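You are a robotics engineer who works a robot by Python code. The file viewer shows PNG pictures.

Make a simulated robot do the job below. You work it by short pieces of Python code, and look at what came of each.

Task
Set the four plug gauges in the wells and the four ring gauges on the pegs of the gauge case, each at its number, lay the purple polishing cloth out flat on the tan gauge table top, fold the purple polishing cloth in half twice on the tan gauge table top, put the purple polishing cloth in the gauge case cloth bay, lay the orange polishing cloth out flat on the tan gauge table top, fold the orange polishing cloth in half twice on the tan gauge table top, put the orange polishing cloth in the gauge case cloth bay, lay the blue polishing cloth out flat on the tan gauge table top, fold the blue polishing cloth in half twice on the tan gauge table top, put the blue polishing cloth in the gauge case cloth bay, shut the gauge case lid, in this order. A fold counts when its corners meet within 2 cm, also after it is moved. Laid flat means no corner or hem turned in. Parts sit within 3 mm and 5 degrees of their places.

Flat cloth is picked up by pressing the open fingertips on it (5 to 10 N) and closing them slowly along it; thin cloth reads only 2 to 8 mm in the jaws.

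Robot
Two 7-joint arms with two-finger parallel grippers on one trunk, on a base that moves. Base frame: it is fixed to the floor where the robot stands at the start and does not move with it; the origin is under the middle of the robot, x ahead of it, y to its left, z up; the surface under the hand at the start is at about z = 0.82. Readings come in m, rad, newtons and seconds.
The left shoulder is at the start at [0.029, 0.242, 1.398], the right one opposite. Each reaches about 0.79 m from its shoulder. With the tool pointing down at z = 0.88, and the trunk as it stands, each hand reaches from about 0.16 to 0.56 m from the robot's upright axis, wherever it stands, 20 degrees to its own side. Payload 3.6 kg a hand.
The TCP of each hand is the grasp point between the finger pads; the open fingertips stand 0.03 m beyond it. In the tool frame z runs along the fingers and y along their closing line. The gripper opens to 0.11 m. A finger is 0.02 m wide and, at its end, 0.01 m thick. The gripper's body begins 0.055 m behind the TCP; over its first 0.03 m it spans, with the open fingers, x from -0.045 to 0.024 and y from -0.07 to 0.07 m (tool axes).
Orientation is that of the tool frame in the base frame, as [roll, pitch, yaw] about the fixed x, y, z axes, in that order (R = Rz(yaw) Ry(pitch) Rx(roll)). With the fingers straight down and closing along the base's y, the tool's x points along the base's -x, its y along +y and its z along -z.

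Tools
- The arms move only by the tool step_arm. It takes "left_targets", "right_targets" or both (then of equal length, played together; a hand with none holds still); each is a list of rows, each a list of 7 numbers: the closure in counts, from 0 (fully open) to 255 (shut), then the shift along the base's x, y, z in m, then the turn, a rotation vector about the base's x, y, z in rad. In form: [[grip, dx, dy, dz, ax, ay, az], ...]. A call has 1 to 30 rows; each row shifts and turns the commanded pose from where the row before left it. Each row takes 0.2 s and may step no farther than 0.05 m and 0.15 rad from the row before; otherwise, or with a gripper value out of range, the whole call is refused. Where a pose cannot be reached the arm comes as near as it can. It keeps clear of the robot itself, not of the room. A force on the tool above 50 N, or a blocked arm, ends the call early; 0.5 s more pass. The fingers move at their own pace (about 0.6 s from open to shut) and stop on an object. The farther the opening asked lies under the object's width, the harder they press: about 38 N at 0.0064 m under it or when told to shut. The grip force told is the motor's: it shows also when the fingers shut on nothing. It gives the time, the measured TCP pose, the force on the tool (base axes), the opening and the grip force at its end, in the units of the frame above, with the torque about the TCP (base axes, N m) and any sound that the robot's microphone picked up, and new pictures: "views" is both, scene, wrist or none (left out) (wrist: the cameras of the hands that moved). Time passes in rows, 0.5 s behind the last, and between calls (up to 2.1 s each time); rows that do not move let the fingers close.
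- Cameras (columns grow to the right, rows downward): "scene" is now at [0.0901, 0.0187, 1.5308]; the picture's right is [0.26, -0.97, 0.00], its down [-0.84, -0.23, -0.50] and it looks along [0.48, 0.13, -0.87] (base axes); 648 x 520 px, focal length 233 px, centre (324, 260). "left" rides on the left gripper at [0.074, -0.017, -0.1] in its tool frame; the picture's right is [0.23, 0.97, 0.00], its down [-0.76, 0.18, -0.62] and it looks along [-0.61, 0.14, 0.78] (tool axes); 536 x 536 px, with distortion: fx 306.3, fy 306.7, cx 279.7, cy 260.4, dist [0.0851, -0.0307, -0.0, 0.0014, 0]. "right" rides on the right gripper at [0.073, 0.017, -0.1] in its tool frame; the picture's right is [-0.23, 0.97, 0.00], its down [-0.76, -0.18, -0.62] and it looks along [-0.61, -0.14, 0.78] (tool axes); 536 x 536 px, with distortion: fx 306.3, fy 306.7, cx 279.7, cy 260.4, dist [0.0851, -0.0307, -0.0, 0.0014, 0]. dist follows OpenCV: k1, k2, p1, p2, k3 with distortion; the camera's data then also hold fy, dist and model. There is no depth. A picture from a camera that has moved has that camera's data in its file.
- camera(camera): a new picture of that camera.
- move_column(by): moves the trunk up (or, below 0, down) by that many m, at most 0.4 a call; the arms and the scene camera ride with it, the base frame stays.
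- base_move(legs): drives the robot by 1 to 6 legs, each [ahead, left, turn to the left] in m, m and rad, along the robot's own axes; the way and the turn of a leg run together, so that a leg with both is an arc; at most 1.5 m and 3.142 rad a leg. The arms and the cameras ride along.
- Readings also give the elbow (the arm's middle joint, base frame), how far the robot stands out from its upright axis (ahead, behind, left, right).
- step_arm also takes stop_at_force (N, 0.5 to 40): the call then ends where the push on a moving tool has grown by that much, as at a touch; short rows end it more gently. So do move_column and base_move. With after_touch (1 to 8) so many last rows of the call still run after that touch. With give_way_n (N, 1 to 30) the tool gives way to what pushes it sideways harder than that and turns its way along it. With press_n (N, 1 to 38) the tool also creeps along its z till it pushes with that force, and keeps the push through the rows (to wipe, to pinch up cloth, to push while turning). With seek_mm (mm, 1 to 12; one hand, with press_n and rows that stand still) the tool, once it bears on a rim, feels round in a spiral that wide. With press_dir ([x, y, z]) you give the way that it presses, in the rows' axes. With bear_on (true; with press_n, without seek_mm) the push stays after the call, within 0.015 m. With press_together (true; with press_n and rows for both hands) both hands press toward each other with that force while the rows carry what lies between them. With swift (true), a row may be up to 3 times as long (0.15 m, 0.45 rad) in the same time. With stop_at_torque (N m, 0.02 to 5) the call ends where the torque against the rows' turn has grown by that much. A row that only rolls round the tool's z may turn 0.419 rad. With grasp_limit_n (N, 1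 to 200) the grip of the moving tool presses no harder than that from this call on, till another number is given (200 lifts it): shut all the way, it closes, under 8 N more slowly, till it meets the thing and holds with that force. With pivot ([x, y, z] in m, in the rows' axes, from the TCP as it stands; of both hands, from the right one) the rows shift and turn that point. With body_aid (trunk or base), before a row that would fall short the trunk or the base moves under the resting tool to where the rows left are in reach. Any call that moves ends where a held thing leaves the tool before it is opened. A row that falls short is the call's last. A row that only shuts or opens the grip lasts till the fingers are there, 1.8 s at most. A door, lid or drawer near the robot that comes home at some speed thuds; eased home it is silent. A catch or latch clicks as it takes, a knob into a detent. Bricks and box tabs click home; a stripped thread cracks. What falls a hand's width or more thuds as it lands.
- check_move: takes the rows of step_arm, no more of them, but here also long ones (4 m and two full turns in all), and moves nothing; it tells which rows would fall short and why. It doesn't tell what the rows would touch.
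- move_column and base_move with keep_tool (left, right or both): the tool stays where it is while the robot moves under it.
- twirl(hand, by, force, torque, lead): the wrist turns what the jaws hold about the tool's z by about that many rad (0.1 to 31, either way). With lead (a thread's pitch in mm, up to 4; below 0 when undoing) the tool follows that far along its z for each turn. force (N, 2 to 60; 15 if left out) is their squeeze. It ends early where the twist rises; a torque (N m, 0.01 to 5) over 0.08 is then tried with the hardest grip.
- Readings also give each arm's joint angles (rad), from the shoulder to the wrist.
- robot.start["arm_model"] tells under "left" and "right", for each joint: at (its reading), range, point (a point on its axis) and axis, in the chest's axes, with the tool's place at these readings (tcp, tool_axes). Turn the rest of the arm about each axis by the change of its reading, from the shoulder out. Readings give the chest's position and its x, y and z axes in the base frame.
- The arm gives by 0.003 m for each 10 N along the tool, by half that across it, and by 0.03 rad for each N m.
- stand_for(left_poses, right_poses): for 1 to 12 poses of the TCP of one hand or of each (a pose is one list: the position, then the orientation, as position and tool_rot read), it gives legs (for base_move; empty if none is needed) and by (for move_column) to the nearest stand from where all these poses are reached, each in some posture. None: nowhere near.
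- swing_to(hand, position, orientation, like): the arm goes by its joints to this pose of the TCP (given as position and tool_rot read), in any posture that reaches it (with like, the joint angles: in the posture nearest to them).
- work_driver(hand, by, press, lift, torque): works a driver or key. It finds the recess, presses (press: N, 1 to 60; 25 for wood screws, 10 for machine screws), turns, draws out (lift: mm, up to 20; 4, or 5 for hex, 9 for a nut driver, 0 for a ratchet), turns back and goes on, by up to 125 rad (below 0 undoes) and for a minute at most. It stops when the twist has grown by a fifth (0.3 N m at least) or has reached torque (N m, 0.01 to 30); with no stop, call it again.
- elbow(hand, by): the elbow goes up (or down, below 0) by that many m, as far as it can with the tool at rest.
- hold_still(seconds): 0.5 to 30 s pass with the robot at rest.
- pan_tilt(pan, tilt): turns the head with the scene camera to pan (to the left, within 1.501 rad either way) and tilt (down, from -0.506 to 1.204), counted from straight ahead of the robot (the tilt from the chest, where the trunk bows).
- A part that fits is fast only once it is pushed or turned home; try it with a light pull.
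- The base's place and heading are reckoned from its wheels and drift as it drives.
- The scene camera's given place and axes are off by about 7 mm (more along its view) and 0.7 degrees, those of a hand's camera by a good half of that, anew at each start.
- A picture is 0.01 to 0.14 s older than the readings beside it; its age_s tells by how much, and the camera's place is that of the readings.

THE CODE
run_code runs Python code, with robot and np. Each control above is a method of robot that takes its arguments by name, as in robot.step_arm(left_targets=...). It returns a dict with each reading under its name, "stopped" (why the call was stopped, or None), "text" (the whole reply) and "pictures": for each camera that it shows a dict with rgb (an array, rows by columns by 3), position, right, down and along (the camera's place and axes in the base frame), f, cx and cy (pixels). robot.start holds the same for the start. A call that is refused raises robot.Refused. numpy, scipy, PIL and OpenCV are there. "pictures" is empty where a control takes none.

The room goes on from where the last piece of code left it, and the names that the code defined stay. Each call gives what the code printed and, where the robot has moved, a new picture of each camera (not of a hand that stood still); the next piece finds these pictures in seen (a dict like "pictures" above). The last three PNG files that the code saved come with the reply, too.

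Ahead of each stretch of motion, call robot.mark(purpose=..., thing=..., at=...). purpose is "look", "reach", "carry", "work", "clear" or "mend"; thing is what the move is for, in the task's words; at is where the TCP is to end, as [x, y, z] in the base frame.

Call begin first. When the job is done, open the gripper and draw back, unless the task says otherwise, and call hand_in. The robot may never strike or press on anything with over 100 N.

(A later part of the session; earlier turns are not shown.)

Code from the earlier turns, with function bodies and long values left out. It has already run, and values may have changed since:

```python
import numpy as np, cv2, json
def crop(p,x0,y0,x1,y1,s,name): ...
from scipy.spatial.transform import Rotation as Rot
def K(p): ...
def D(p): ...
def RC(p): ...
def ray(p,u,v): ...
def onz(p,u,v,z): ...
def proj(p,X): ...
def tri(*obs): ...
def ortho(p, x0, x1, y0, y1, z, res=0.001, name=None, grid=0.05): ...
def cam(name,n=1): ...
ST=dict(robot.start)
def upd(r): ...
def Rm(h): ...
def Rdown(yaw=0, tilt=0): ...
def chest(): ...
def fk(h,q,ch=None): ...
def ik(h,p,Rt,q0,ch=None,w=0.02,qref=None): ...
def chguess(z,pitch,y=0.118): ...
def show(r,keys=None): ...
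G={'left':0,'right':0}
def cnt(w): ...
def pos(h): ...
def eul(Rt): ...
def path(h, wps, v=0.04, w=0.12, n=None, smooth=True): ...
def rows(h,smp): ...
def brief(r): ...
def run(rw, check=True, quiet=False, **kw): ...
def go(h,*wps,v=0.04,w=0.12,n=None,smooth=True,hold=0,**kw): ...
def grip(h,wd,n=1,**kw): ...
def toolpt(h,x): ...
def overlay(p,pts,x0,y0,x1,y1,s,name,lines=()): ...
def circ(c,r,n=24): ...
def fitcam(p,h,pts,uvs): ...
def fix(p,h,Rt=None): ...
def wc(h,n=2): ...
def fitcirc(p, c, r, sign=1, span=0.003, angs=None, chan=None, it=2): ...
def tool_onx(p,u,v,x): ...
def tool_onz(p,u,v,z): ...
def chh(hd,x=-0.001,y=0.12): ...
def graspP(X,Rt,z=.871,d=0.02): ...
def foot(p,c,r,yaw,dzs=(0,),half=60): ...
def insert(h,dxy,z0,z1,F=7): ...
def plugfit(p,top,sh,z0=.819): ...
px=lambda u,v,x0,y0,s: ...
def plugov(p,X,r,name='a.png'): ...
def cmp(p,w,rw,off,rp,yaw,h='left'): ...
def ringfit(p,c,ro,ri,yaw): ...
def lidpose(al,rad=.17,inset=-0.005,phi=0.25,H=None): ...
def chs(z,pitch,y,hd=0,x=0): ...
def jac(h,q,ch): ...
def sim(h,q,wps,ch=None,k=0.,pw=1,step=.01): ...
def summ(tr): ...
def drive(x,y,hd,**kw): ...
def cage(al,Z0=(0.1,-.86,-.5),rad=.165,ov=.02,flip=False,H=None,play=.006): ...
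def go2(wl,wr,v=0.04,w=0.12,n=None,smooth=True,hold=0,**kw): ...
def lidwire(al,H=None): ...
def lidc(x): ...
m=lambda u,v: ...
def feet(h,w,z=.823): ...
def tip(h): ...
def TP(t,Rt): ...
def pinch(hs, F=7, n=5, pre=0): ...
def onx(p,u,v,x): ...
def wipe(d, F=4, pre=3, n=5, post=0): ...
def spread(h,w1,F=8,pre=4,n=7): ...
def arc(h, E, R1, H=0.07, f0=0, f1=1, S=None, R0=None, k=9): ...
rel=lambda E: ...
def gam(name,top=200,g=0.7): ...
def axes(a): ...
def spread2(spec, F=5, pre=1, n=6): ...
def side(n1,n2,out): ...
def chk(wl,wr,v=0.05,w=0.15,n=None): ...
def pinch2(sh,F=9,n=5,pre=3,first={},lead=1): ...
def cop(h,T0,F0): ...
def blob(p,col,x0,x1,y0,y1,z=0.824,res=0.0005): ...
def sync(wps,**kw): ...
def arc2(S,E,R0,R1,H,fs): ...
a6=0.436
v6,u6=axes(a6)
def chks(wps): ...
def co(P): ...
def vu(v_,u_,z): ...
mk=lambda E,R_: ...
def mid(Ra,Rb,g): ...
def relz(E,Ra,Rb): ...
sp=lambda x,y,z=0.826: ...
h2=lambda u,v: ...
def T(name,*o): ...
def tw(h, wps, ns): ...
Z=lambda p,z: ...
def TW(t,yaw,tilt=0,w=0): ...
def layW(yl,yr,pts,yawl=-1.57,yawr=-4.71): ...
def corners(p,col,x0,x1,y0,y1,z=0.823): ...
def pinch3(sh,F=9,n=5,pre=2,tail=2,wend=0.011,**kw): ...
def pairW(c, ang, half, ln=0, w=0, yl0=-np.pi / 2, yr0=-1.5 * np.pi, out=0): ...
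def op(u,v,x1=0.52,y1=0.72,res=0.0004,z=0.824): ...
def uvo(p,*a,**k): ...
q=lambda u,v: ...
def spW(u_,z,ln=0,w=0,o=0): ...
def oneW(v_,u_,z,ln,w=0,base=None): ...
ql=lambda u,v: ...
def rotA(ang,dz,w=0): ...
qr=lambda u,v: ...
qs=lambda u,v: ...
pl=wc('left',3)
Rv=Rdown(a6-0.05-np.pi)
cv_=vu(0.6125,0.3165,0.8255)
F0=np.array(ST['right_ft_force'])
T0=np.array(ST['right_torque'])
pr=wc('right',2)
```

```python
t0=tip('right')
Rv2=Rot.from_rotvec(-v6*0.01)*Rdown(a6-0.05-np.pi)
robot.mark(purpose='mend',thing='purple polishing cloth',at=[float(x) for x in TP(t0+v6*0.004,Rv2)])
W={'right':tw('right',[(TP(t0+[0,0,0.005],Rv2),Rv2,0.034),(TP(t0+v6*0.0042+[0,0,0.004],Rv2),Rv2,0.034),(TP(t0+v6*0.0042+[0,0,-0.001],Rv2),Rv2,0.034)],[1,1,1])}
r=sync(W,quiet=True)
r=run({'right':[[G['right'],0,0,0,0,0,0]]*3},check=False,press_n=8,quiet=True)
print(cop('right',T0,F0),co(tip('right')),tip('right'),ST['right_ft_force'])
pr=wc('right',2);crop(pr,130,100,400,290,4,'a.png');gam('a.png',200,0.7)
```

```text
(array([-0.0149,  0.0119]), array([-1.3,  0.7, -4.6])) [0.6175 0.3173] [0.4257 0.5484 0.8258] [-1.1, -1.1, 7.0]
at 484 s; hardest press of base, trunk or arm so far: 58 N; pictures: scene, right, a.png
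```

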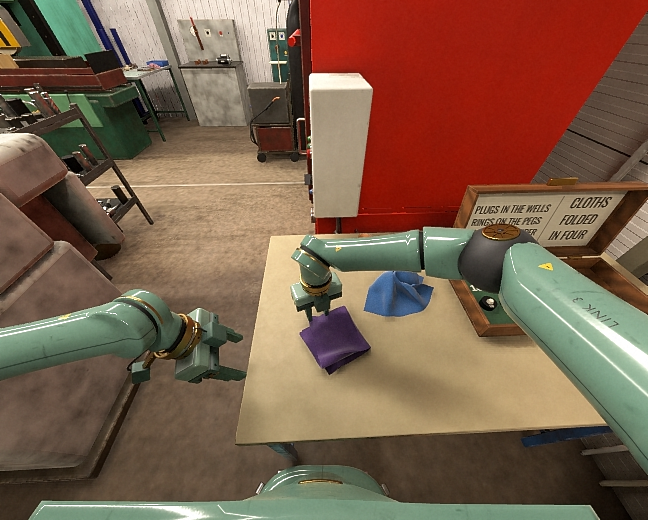

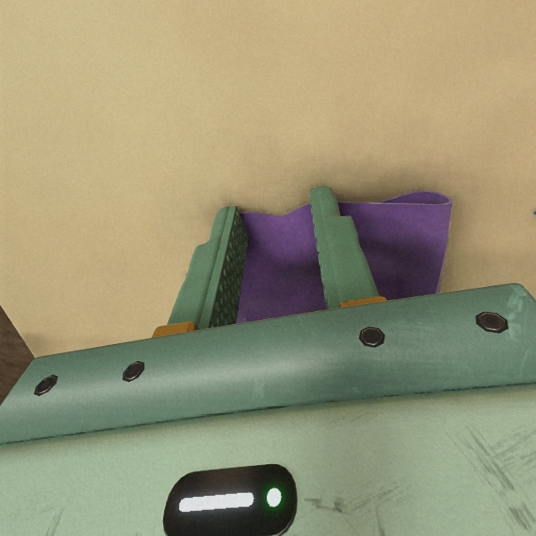

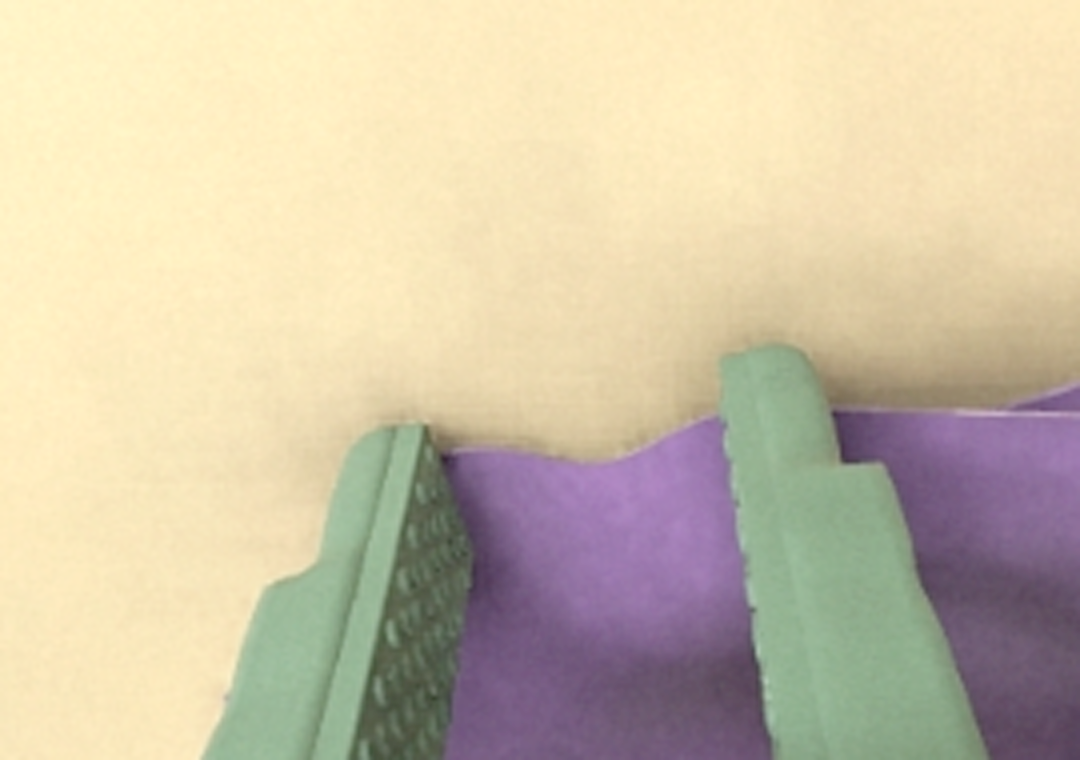

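```python
yv=Rdown(a6-0.05-np.pi).apply([0,1,0]);yv*=np.sign(yv@u6)
robot.mark(purpose='mend',thing='purple polishing cloth',at=[float(x) for x in pos('right')-yv*0.013])
g0=G['right'];rv=-v6*0.03;sh=-Rot.from_rotvec(rv).apply([0,0,-0.03])+np.array([0,0,-0.03])
r=run({'right':[[g0,float(sh[0]),float(sh[1]),-0.0005,*map(float,rv)]]+[[g0,0,0,0,0,0,0]]*2},check=False,press_n=10,quiet=True)
print(cop('right',T0,F0))
r=pinch3({'right':-yv*0.012},F=10,n=5,pre=1)
print(cop('right',T0,F0),co(tip('right')),tip('right'))
pr=wc('right',2);crop(pr,130,100,400,290,4,'a.png');gam('a.png',200,0.7)
```

```text
(array([-0.013 ,  0.0045]), array([-1. ,  1.2, -6.2]))
t 490.7
 left p [0.2908, 0.7183, 0.9066] rot [3.135, 0.457, 1.887] F [0.1, 0.0, 0.3] w 0.0699 gf 0.0 elbow [0.13 1.05 1.12] q [ 1.   1.2 -1.3  2.4  1.4 -1.2  0.3]
 right p [0.4293, 0.5392, 0.8554] rot [3.109, -0.002, 0.386] F [-0.4, 1.8, 10.7] w 0.0026 gf 13.0 elbow [0.32 0.29 1.15] q [ 1.5  0.1 -1.9  1.3 -2.1  1.5  0.5]
 >> right joints allow a turn about the tool's z of: [2.793, -3.491]
(array([-0.0172, -0.0048]), array([ 0.5, -1.5, -8.4])) [0.6169 0.3065] [0.4297 0.5383 0.8254]
at 491 s; hardest press of base, trunk or arm so far: 58 N; pictures: scene, right, a.png
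```

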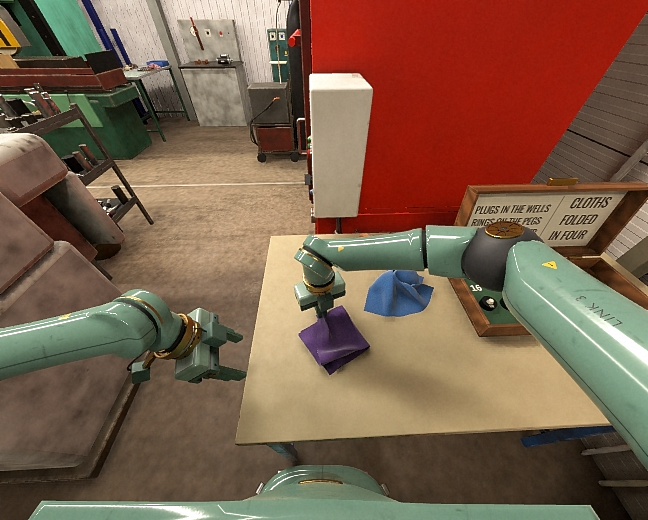

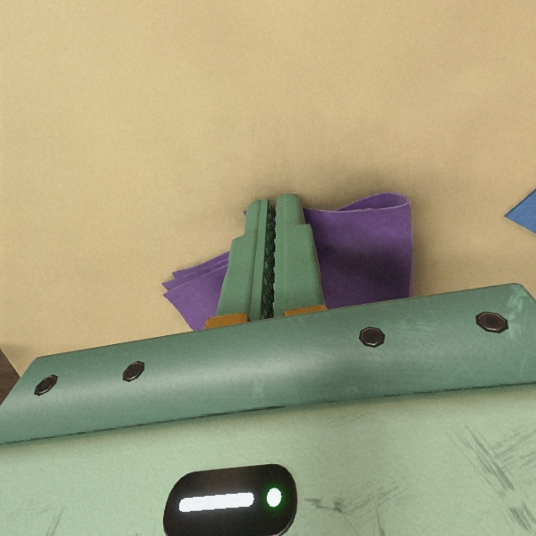

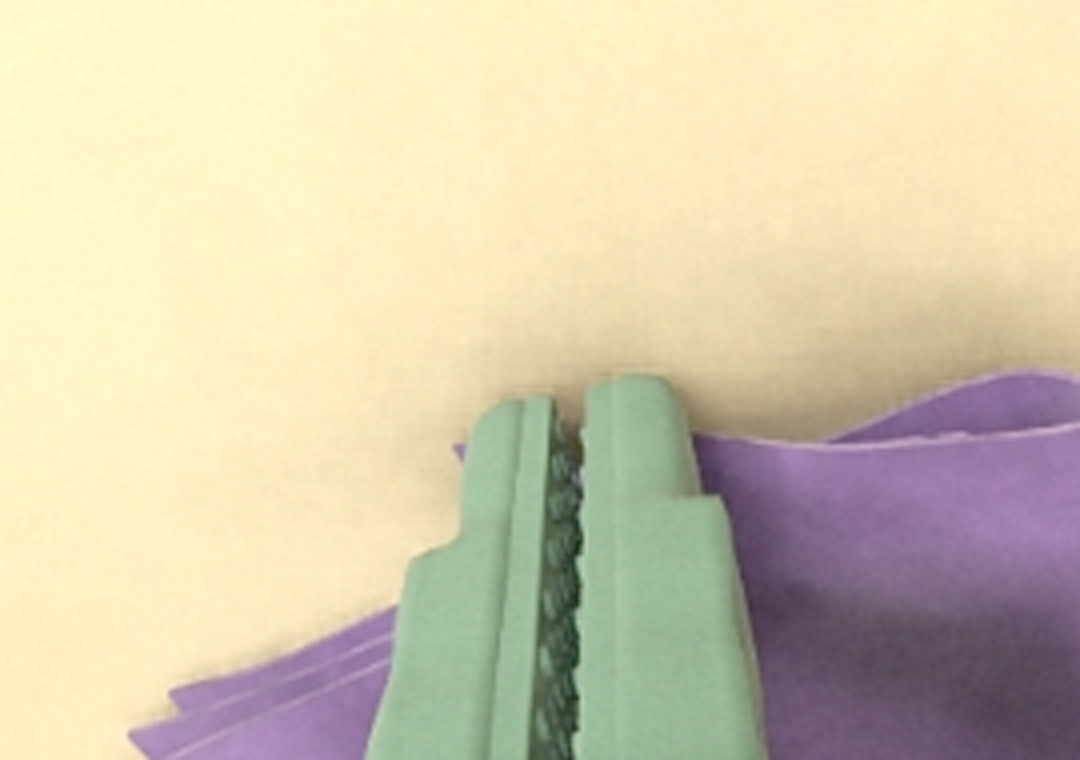

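```python
qr=lambda u,v:px(u,v,130,100,4)
C1=onz(pr,*qr(168,691),.8215);C2=onz(pr,*qr(127,732),.822);C3=onz(pr,163,294.5,.8245);tab=onz(pr,*qr(453,443),.825)
print(co(C1),co(C2),co(C3),co(tab))
ps=cam('scene',4);APx=onz(ps,370,348.3,.829);print('apex',co(APx))
t0=tip('right');R0_=Rm('right');AP=Z(APx,0)
cflat=vu(co(tab)[0],co(tab)[1]+0.033,0);tgt=Z((C1+C2+C3)/3,0)
a1=np.arctan2(*co(cflat-AP)[::-1]);a2=np.arctan2(*co(tgt-AP)[::-1]);print(co(cflat),co(tgt),a1,a2,np.linalg.norm(cflat-AP),np.linalg.norm(tgt-AP))
ang=a2-a1+0.02
robot.mark(purpose='mend',thing='purple polishing cloth',at=[float(x) for x in rotA(ang,0.01)[0]])
W={'right':tw('right',[rotA(0.02,0.014),rotA(ang,0.014)],[2,5])}
r=sync(W)
pr=wc('right',3);pl=wc('left',3)
crop(pr,130,100,470,330,3.2,'r.png');gam('r.png',200,0.7)
crop(pl,170,215,330,315,7,'l.png');gam('l.png',200,0.7)
```

```text
[0.5972 0.3755] [0.5924 0.3842] [0.5858 0.3862] [0.6242 0.323 ]
apex [0.486  0.2451]
[0.6242 0.356 ] [0.5918 0.3819] 0.6762392665033402 0.9124917655616376 0.177149961610345 0.1729454719188812
t 492.6
 left p [0.291, 0.7181, 0.9065] rot [3.135, 0.457, 1.887] F [0.2, 0.1, 0.2] w 0.0699 gf 0.1 elbow [0.13 1.05 1.12] q [ 1.   1.2 -1.3  2.4  1.4 -1.2  0.3]
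 right p [0.3989, 0.5577, 0.8658] rot [3.11, -0.003, 0.639] F [0.4, -0.1, 0.1] w 0.0026 gf 12.4 elbow [0.32 0.3  1.16] q [ 1.6  0.1 -1.9  1.4 -2.1  1.5  0.4]
 >> right joints allow a turn about the tool's z of: [2.967, -3.491]
at 493 s; hardest press of base, trunk or arm so far: 58 N; pictures: scene, right, r.png, l.png
```

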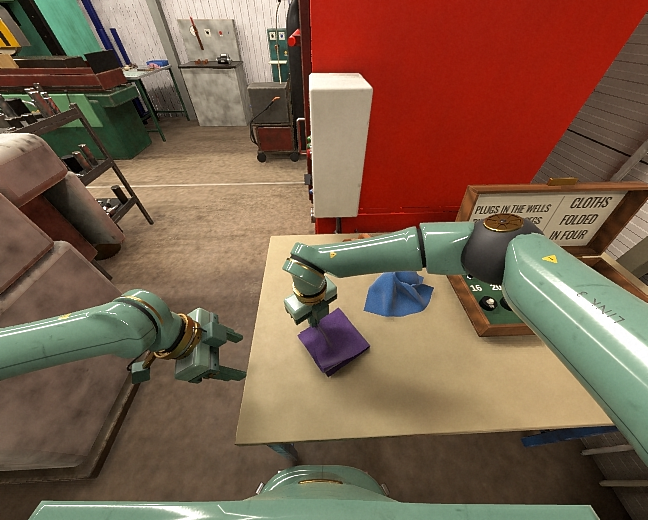

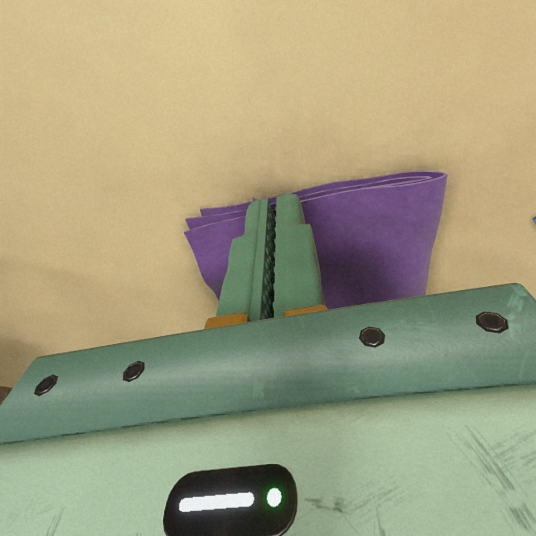

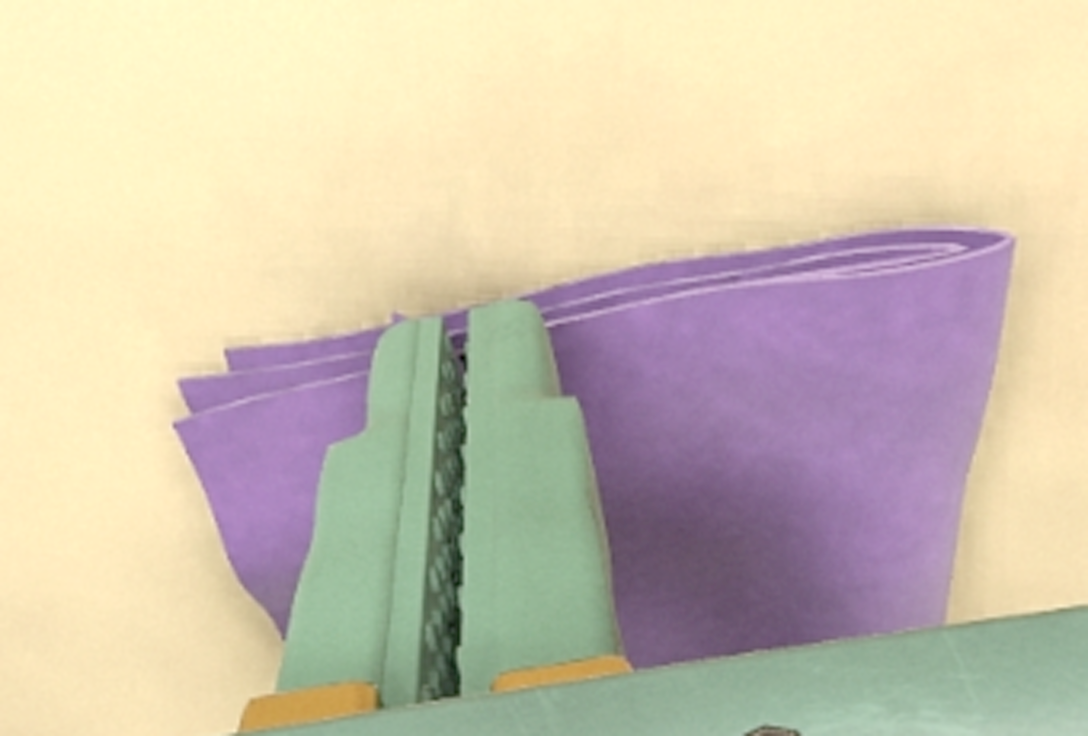

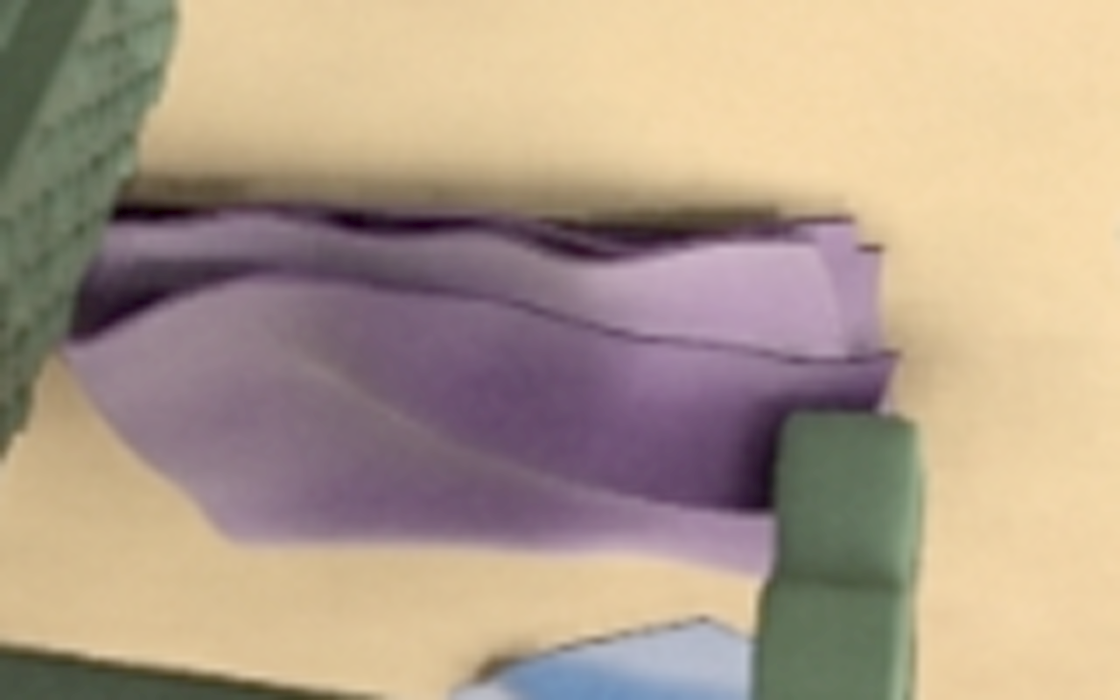

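```python
qr=lambda u,v:px(u,v,130,100,3.2)
tab=T('tab',(pl,*ql(900,352)),(pr,*qr(394,314)))
L3=T('L3',(pl,*ql(812,245)),(pr,*qr(173,425)))
L2=T('L2',(pl,*ql(853,217)),(pr,*qr(178,380)))
L1=T('L1',(pl,*ql(882,247)),(pr,*qr(224,350)))
yv=Rm('right').apply([0,1,0]);yv*=np.sign(yv@u6);yv[2]=0
print(co(tab+yv*0.031),co(yv))
```

```text
tab [0.3972 0.5708 0.8231] [0.6011 0.3497] [0.0001, 0.0001]
L3 [0.3656 0.5979 0.8265] [0.5839 0.3875] [0.0, 0.0]
L2 [0.3708 0.5994 0.821 ] [0.5892 0.3867] [0.0, 0.0]
L1 [0.379  0.5938 0.8206] [0.5943 0.3782] [0.0, 0.0]
[0.5948 0.3801] [-0.2014  0.979 ]
at 493 s; hardest press of base, trunk or arm so far: 58 N; pictures: none, as the robot has not moved
```

```python
yw=np.arctan2(-yv[0],yv[1])-np.pi;Rf=Rdown(yw)
t1=Z(tip('right')-v6*0.005+u6*0.003,0.8295)
robot.mark(purpose='mend',thing='purple polishing cloth',at=[float(x) for x in TP(t1,Rf)])
r=go('right',(TP(t1,Rf),Rf,0),n=2,quiet=True)
r=spread2({'right':(0.039,yv*0.018)},F=4,pre=2,n=6)
t2=tip('right')
r=go('right',(TP(t2+[0,0,0.012],Rf),Rf,0.039),(TP(t2+[0,0,0.05]+v6*0.01-u6*0.025,Rf),Rf,0.07),v=0.015,hold=1)
pr=wc('right',3);pl=wc('left',4);ps=cam('scene',4)
crop(pr,130,90,470,330,3.2,'r.png');gam('r.png',200,0.7)
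crop(pl,170,215,330,315,7,'l.png');gam('l.png',200,0.7)
crop(ps,290,295,380,385,11,'s.png');gam('s.png',200,0.7)
```

```text
t 495.5
 left p [0.2909, 0.7182, 0.9065] rot [3.135, 0.457, 1.887] F [0.3, 0.0, 0.1] w 0.0699 gf 0.1 elbow [0.13 1.05 1.12] q [ 1.   1.2 -1.3  2.4  1.4 -1.2  0.3]
 right p [0.3829, 0.5723, 0.8571] rot [3.136, -0.001, 0.637] F [0.7, -1.1, 4.1] w 0.0390 gf 0.1 elbow [0.32 0.31 1.15] q [ 1.5  0.  -1.9  1.4 -2.1  1.4  0.4]
 >> right joints allow a turn about the tool's z of: [2.967, -3.491]
t 497.0
 left p [0.291, 0.7182, 0.9065] rot [3.135, 0.457, 1.887] F [0.2, 0.1, 0.4] w 0.0699 gf 0.2 elbow [0.13 1.05 1.12] q [ 1.   1.2 -1.3  2.4  1.4 -1.2  0.3]
 right p [0.4023, 0.5533, 0.9065] rot [-3.137, -0.002, 0.637] F [-0.3, 0.3, 0.1] w 0.0699 gf 0.1 elbow [0.33 0.29 1.18] q [ 1.6  0.1 -1.9  1.5 -2.1  1.5  0.3]
 >> right joints allow a turn about the tool's z of: [3.142, -3.316]
at 497 s; hardest press of base, trunk or arm so far: 58 N; pictures: scene, right, r.png, l.png, s.png
```

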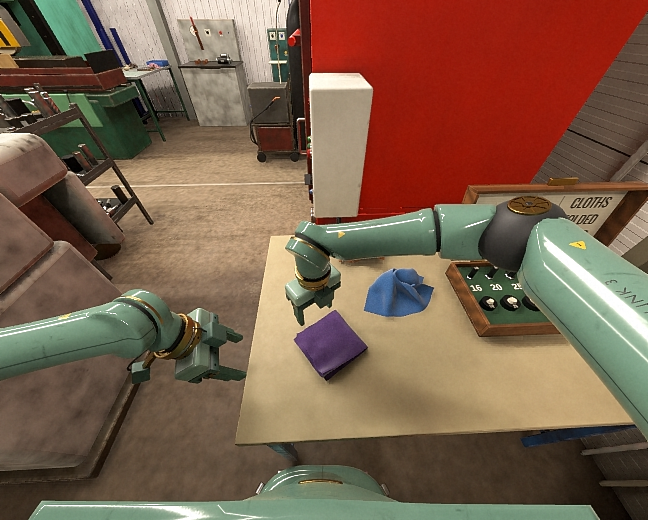

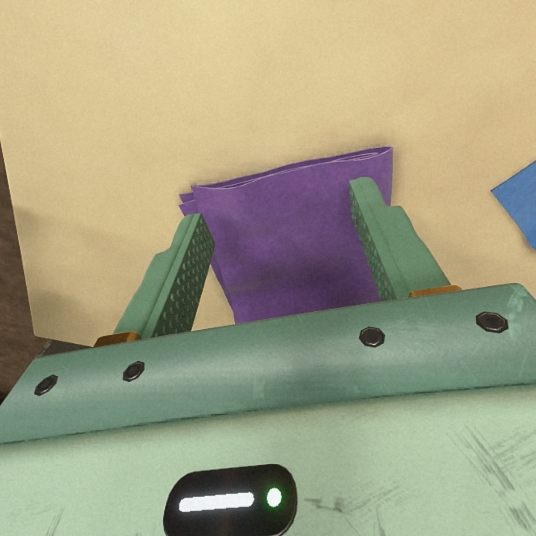

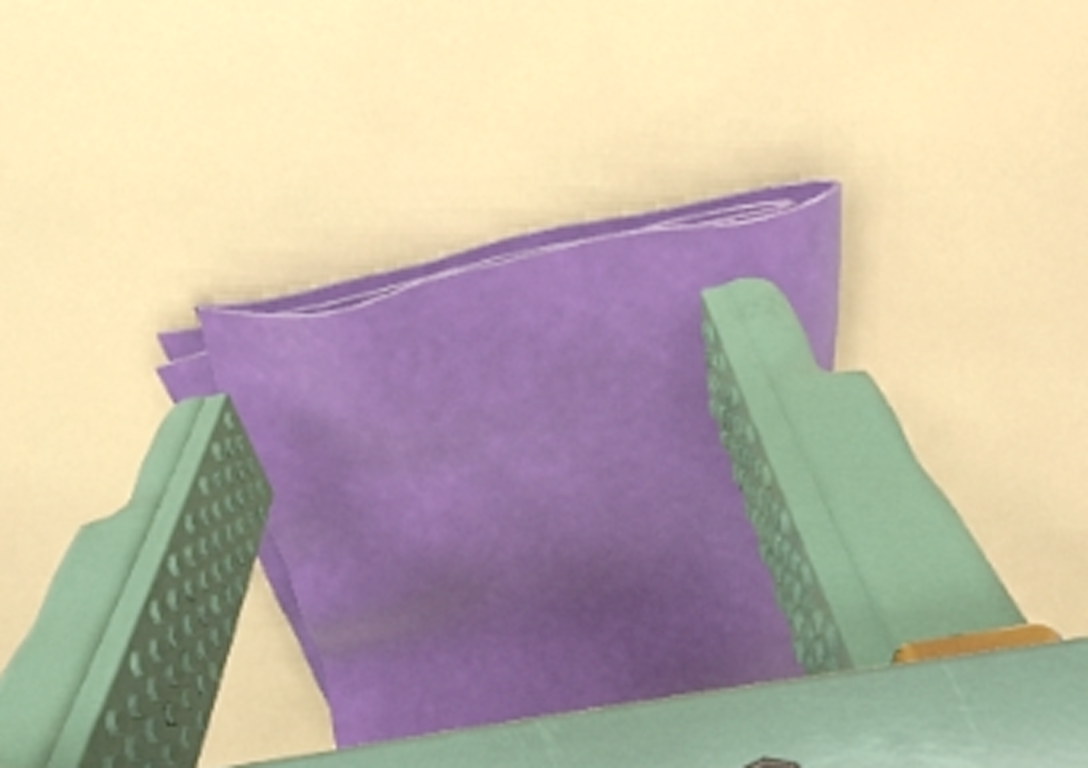

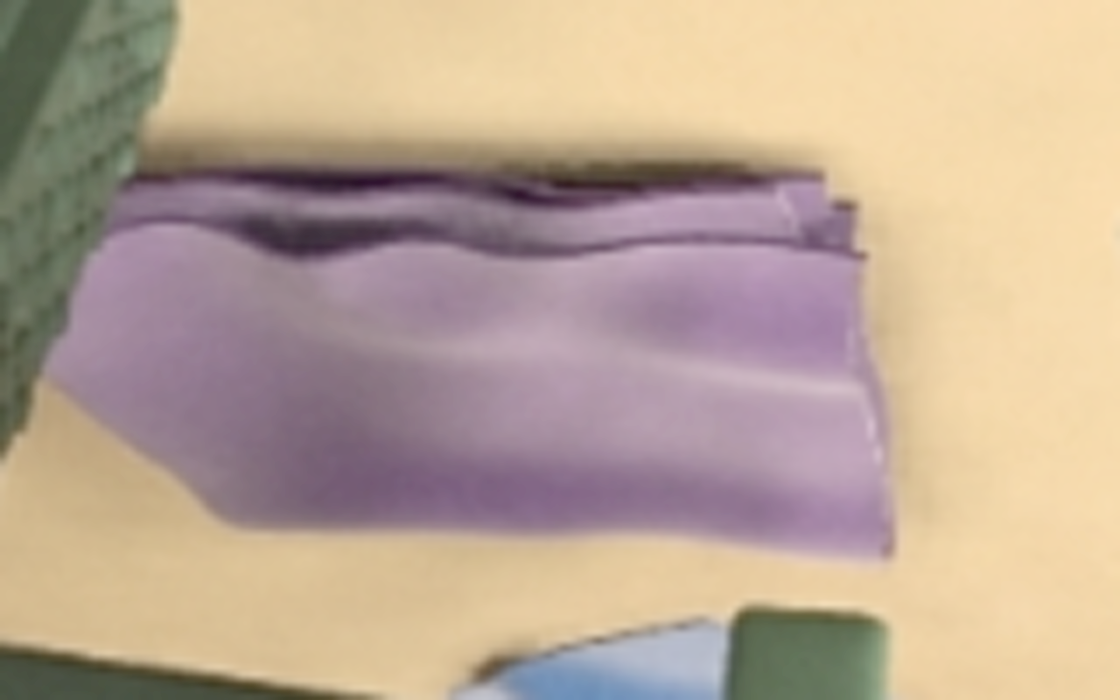

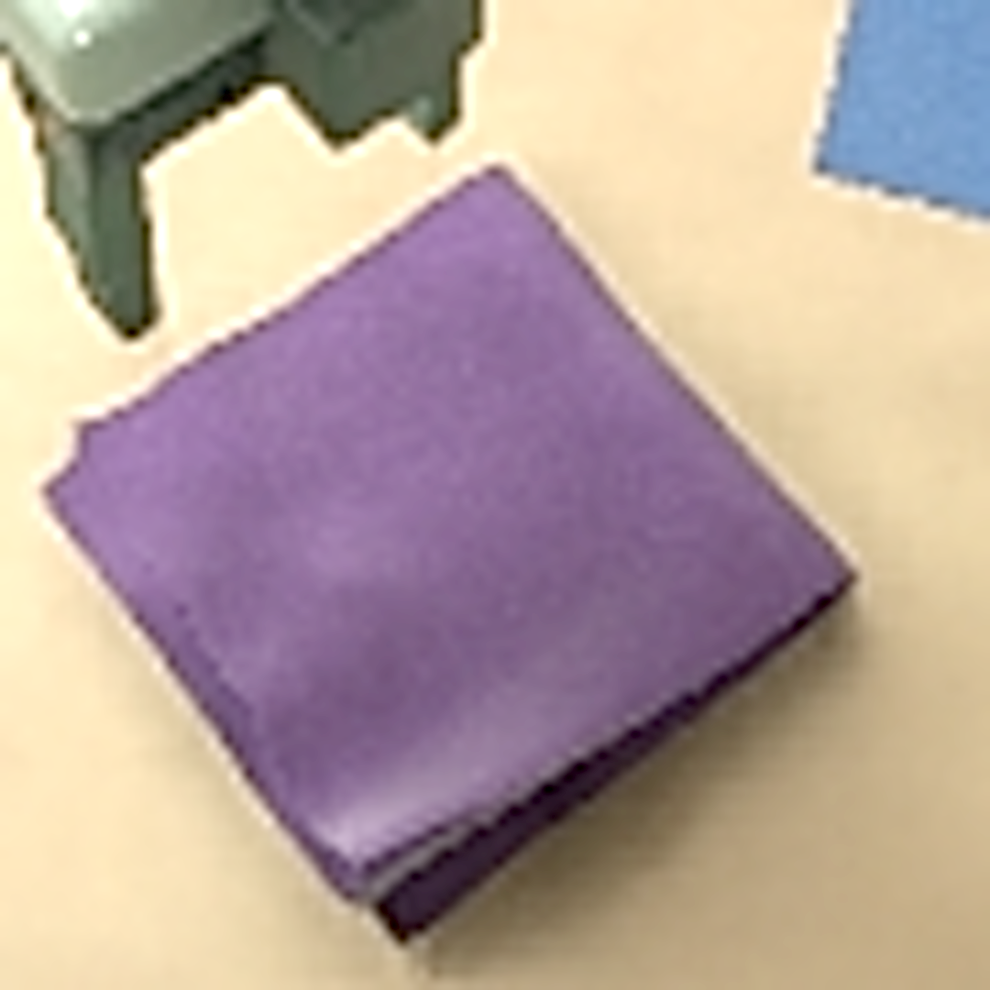

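```python
qr=lambda u,v:px(u,v,130,90,3.2)
L4=T('L4',(pl,*ql(868,255)),(pr,*qr(199,309)))
L3=T('L3',(pl,*ql(776,187)),(pr,*qr(156,369)))
L2=T('L2',(pl,*ql(823,174)),(pr,*qr(157,334)))
L1=T('L1',(pl,*ql(858,203)),(pr,*qr(195,307)))
def pairs(*P): return [round(float(np.linalg.norm(P[i]-P[j])),4) for i in range(len(P)) for j in range(i)]
print(pairs(L1,L2,L3,L4))
SPF=T('spine far',(pl,*ql(893,552)),(pr,*qr(841,183)))
APX=T('apex',(pl,*ql(235,525)),(ps,*qs(858,577)))
for z in(.826,.835,.845):print(z,'upper',onz(ps,*qs(358,903),z).round(4),onz(ps,*qs(360,872),z).round(4),'lower',onz(ps,*qs(403,945),z).round(4))
```

```text
L4 [0.3725 0.6011 0.827 ] [0.5915 0.3875] [0.0001, 0.0001]
L3 [0.3549 0.6063 0.8251] [0.5777 0.3997] [0.0, 0.0]
L2 [0.3607 0.6081 0.8218] [0.5838 0.3988] [0.0, 0.0]
L1 [0.3693 0.6026 0.8208] [0.5892 0.3903] [0.0002, 0.0002]
[0.0102, 0.0155, 0.007, 0.0072, 0.0147, 0.0185]
spine far [0.4413 0.501  0.8255] [0.6116 0.2678] [0.0002, 0.0002]
apex [0.3384 0.4327 0.8296] [0.4894 0.2493] [0.0017, 0.0017]
0.826 upper [0.2766 0.5387 0.826 ] [0.2824 0.5384 0.826 ] lower [0.269 0.53  0.826]
0.835 upper [0.2738 0.5387 0.835 ] [0.2794 0.5383 0.835 ] lower [0.2663 0.5301 0.835 ]
0.845 upper [0.2706 0.5386 0.845 ] [0.2762 0.5383 0.845 ] lower [0.2632 0.5302 0.845 ]
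at 497 s; hardest press of base, trunk or arm so far: 58 N; pictures: none, as the robot has not moved
```

```python
ea,eb=axes(a6+0.18)
loc=lambda a_,b_,z:Z(L4+a_*ea+b_*eb,z)
A_=loc(-0.020,0.0145,0.8255);B_=loc(-0.093,-0.003,0.8277)
d=A_-B_;dist=np.linalg.norm(d[:2]);dh=Z(d,0)/dist;ang_=np.arctan2(dh[1],dh[0])
ax=np.array([-dh[1],dh[0],0])
Rp=Rot.from_rotvec(ax*0.029)*Rdown(ang_-1.5*np.pi);print(ang_,dist,Rp.apply([0,1,0]),dh)
cp=(A_+B_)/2+[0,0,0.002];wp=dist-0.01
robot.mark(purpose='mend',thing='purple polishing cloth',at=[float(x) for x in TP(cp,Rp)])
r=go('right',(TP(cp+[0,0,0.04],mid(Rm('right'),Rp,0.85)),mid(Rm('right'),Rp,0.85),wp),(TP(cp+[0,0,0.022],Rp),Rp,wp),v=0.02,w=0.14,hold=1)
F0=np.array(ST['right_ft_force']);T0=np.array(ST['right_torque'])
pr=wc('right',3);pl=wc('left',4)
overlay(pr,[],110,60,450,330,3.2,'r.png',lines=feet('right',wp,0.825));gam('r.png',200,0.7)
overlay(pl,[],170,215,330,315,7,'l.png',lines=feet('right',wp,0.824));gam('l.png',200,0.7)
```

```text
0.8512859133691475 0.07506830223203405 [-0.6587 -0.7518  0.029 ] [0.659  0.7521 0.    ]
t 499.8
 left p [0.291, 0.7183, 0.9064] rot [3.135, 0.457, 1.887] F [-0.3, 0.2, 0.2] w 0.0699 gf 0.0 elbow [0.13 1.05 1.12] q [ 1.   1.2 -1.3  2.4  1.4 -1.2  0.3]
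 right p [0.3236, 0.5734, 0.8803] rot [3.112, 0.0, -0.714] F [0.0, 0.0, 0.0] w 0.0668 gf 0.0 elbow [0.32 0.29 1.12] q [ 1.4  0.1 -1.7  1.7 -2.4  1.7  1.8]
 >> right joints allow a turn about the tool's z of: [1.396, -5.061]
at 500 s; hardest press of base, trunk or arm so far: 58 N; pictures: scene, right, r.png, l.png
```

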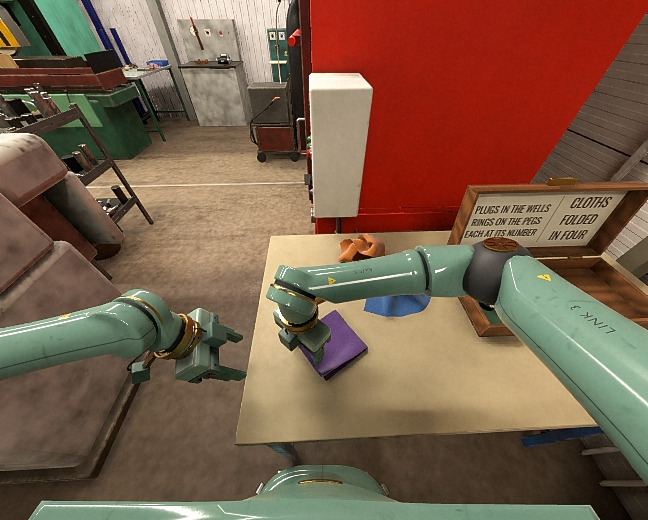

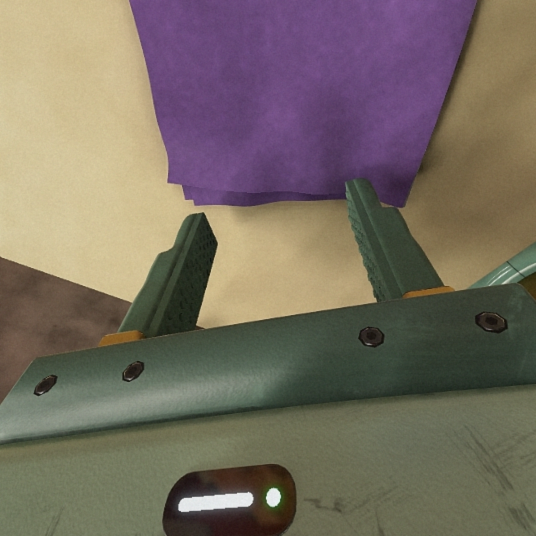

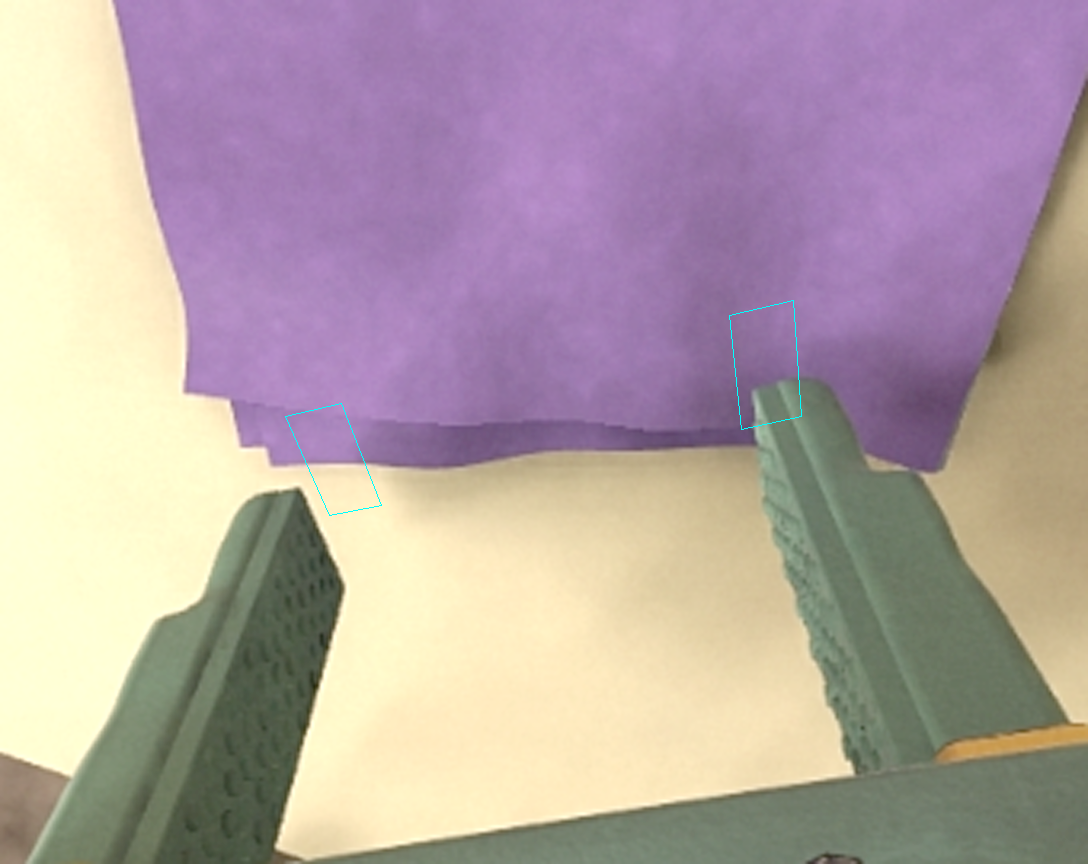

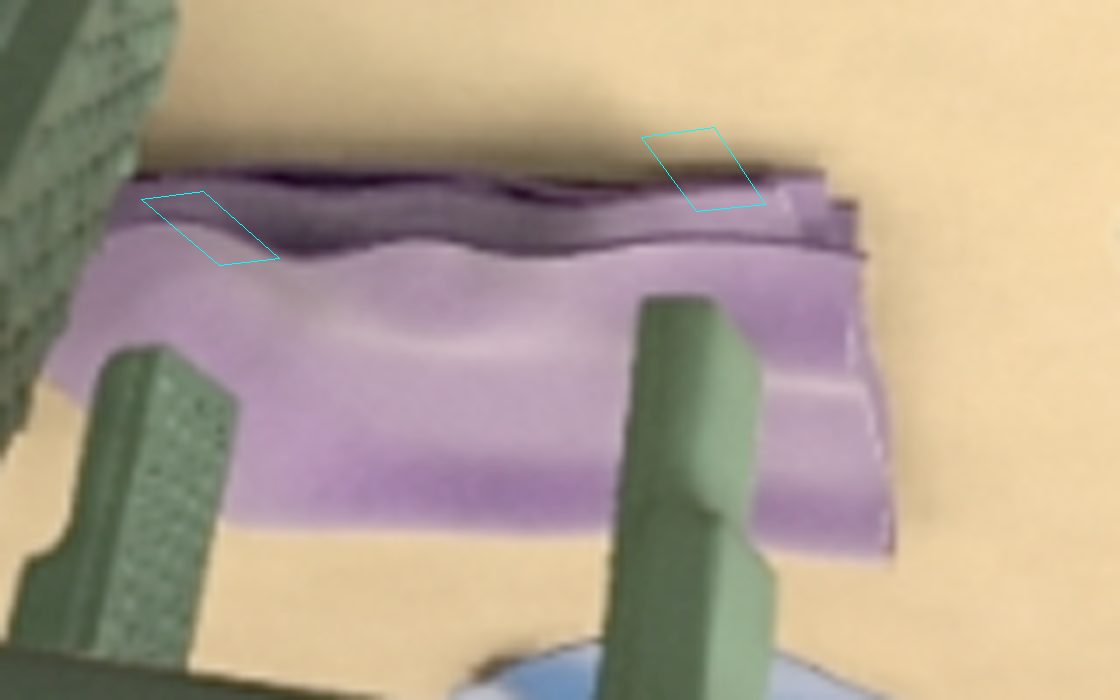

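```python
cp2=cp+eb*0.0015
robot.mark(purpose='mend',thing='purple polishing cloth',at=[float(x) for x in TP(cp2,Rp)])
r=go('right',(TP(cp2,Rp),Rp,wp),n=3,quiet=True)
r=run({'right':[[G['right'],0,0,0,0,0,0]]*3},check=False,press_n=7,quiet=True)
print(cop('right',T0,F0),tip('right'),ST['right_ft_force'])
pr=wc('right',3);pl=wc('left',4)
crop(pr,110,60,450,330,3.2,'r.png');gam('r.png',200,0.7)
crop(pl,170,215,330,315,7,'l.png');gam('l.png',200,0.7)
```

```text
(array([ 0.0166, -0.0041]), array([ 0.7, -0.1, -7.4])) [0.3217 0.5744 0.8254] [0.7, -0.2, 7.4]
at 502 s; hardest press of base, trunk or arm so far: 58 N; pictures: scene, right, r.png, l.png
```

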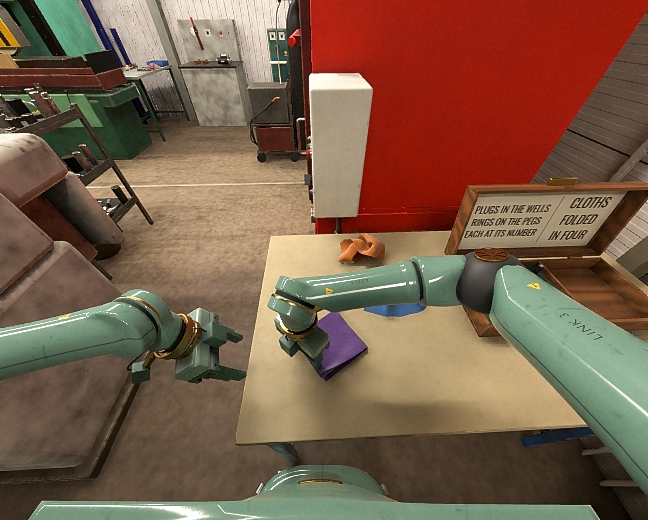

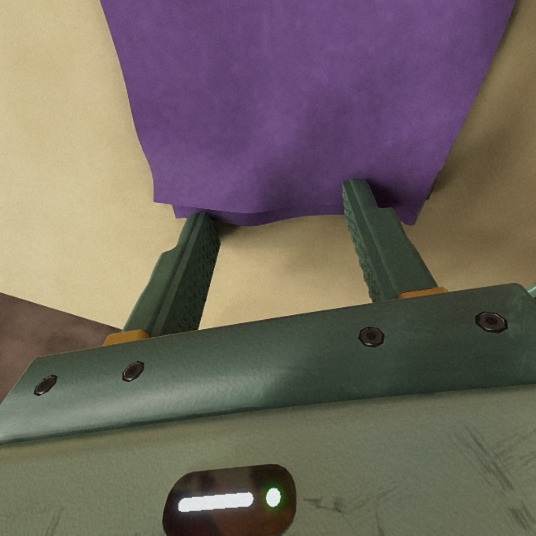

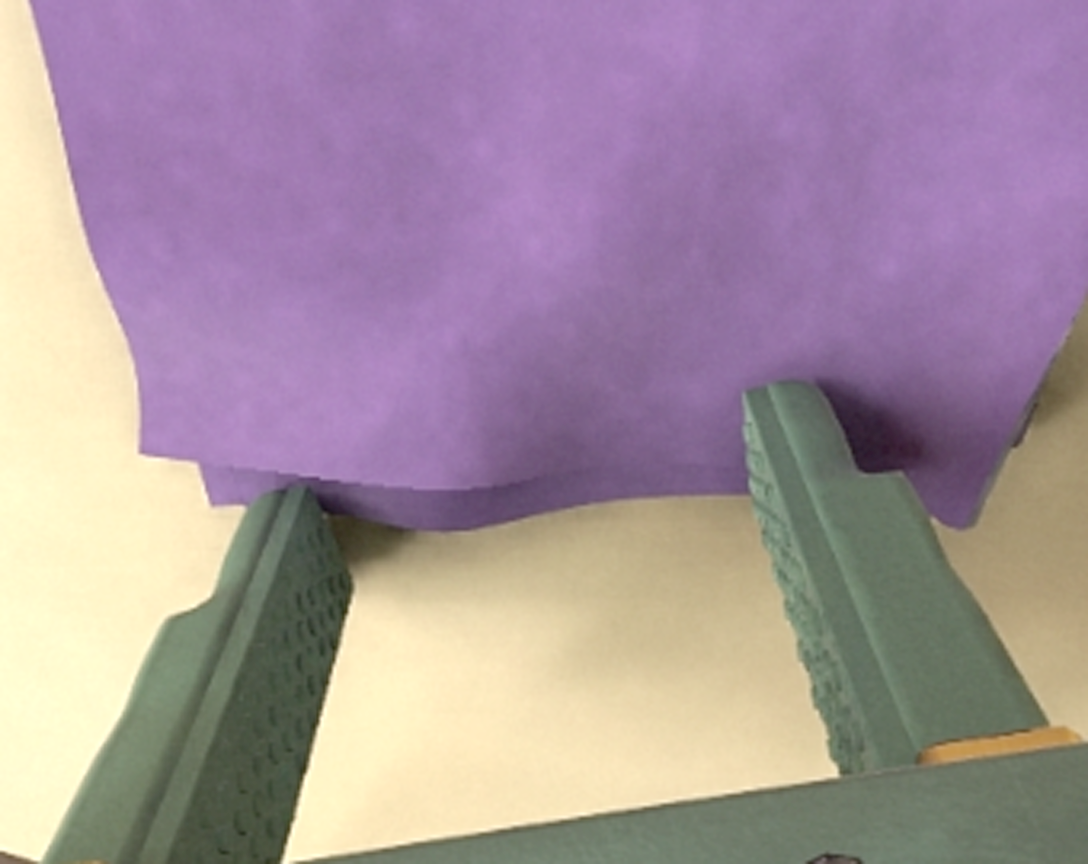

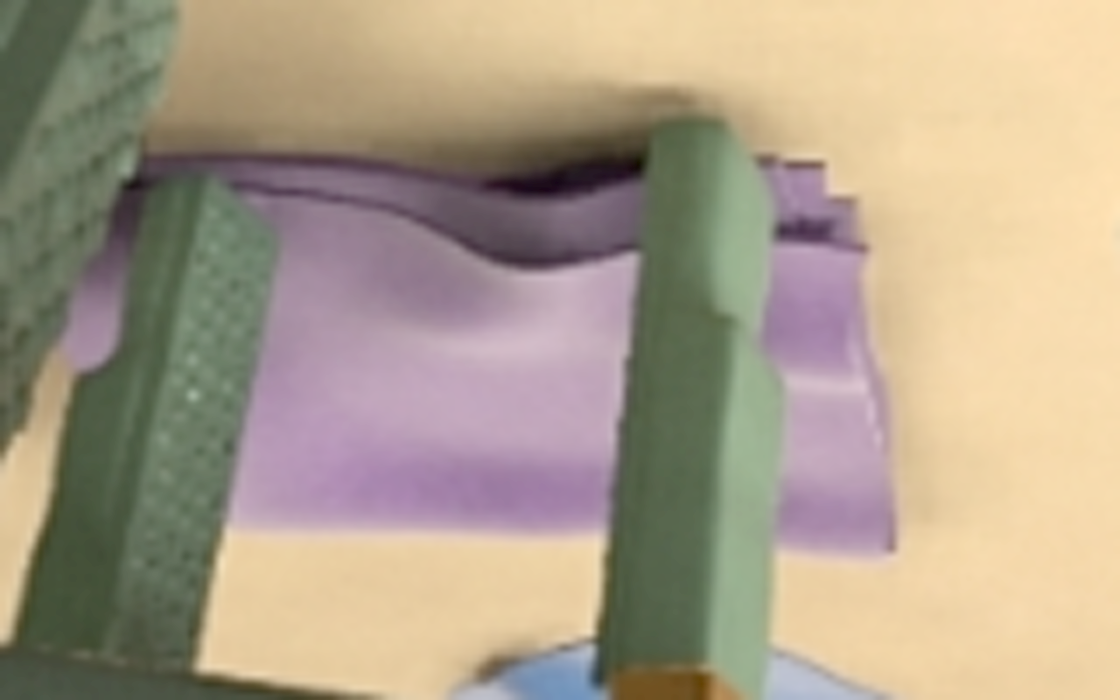

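```python
robot.mark(purpose='mend',thing='purple polishing cloth',at=[float(x) for x in pos('right')-dh*0.007])
w0=ST['right_width']
r=spread2({'right':(w0+0.0145,-dh*0.0072)},F=6,pre=0,n=4)
print(cop('right',T0,F0),tip('right'))
pr=wc('right',3);pl=wc('left',4)
crop(pr,110,60,450,330,3.2,'r.png');gam('r.png',200,0.7)
crop(pl,170,215,330,315,7,'l.png');gam('l.png',200,0.7)
```

```text
t 503.0
 left p [0.2908, 0.7183, 0.9065] rot [3.135, 0.457, 1.887] F [-0.2, -0.1, 0.2] w 0.0699 gf 0.1 elbow [0.13 1.05 1.12] q [ 1.   1.2 -1.3  2.4  1.4 -1.2  0.3]
 right p [0.318, 0.5702, 0.8554] rot [3.115, -0.002, -0.721] F [0.8, 1.3, 6.2] w 0.0780 gf 0.1 elbow [0.31 0.29 1.11] q [ 1.4  0.1 -1.8  1.7 -2.4  1.7  1.8]
 >> right joints allow a turn about the tool's z of: [1.396, -5.061]
(array([ 0.0052, -0.0035]), array([-0.2, -1.3, -6.2])) [0.3175 0.5696 0.8254]
at 503 s; hardest press of base, trunk or arm so far: 58 N; pictures: scene, right, r.png, l.png
```

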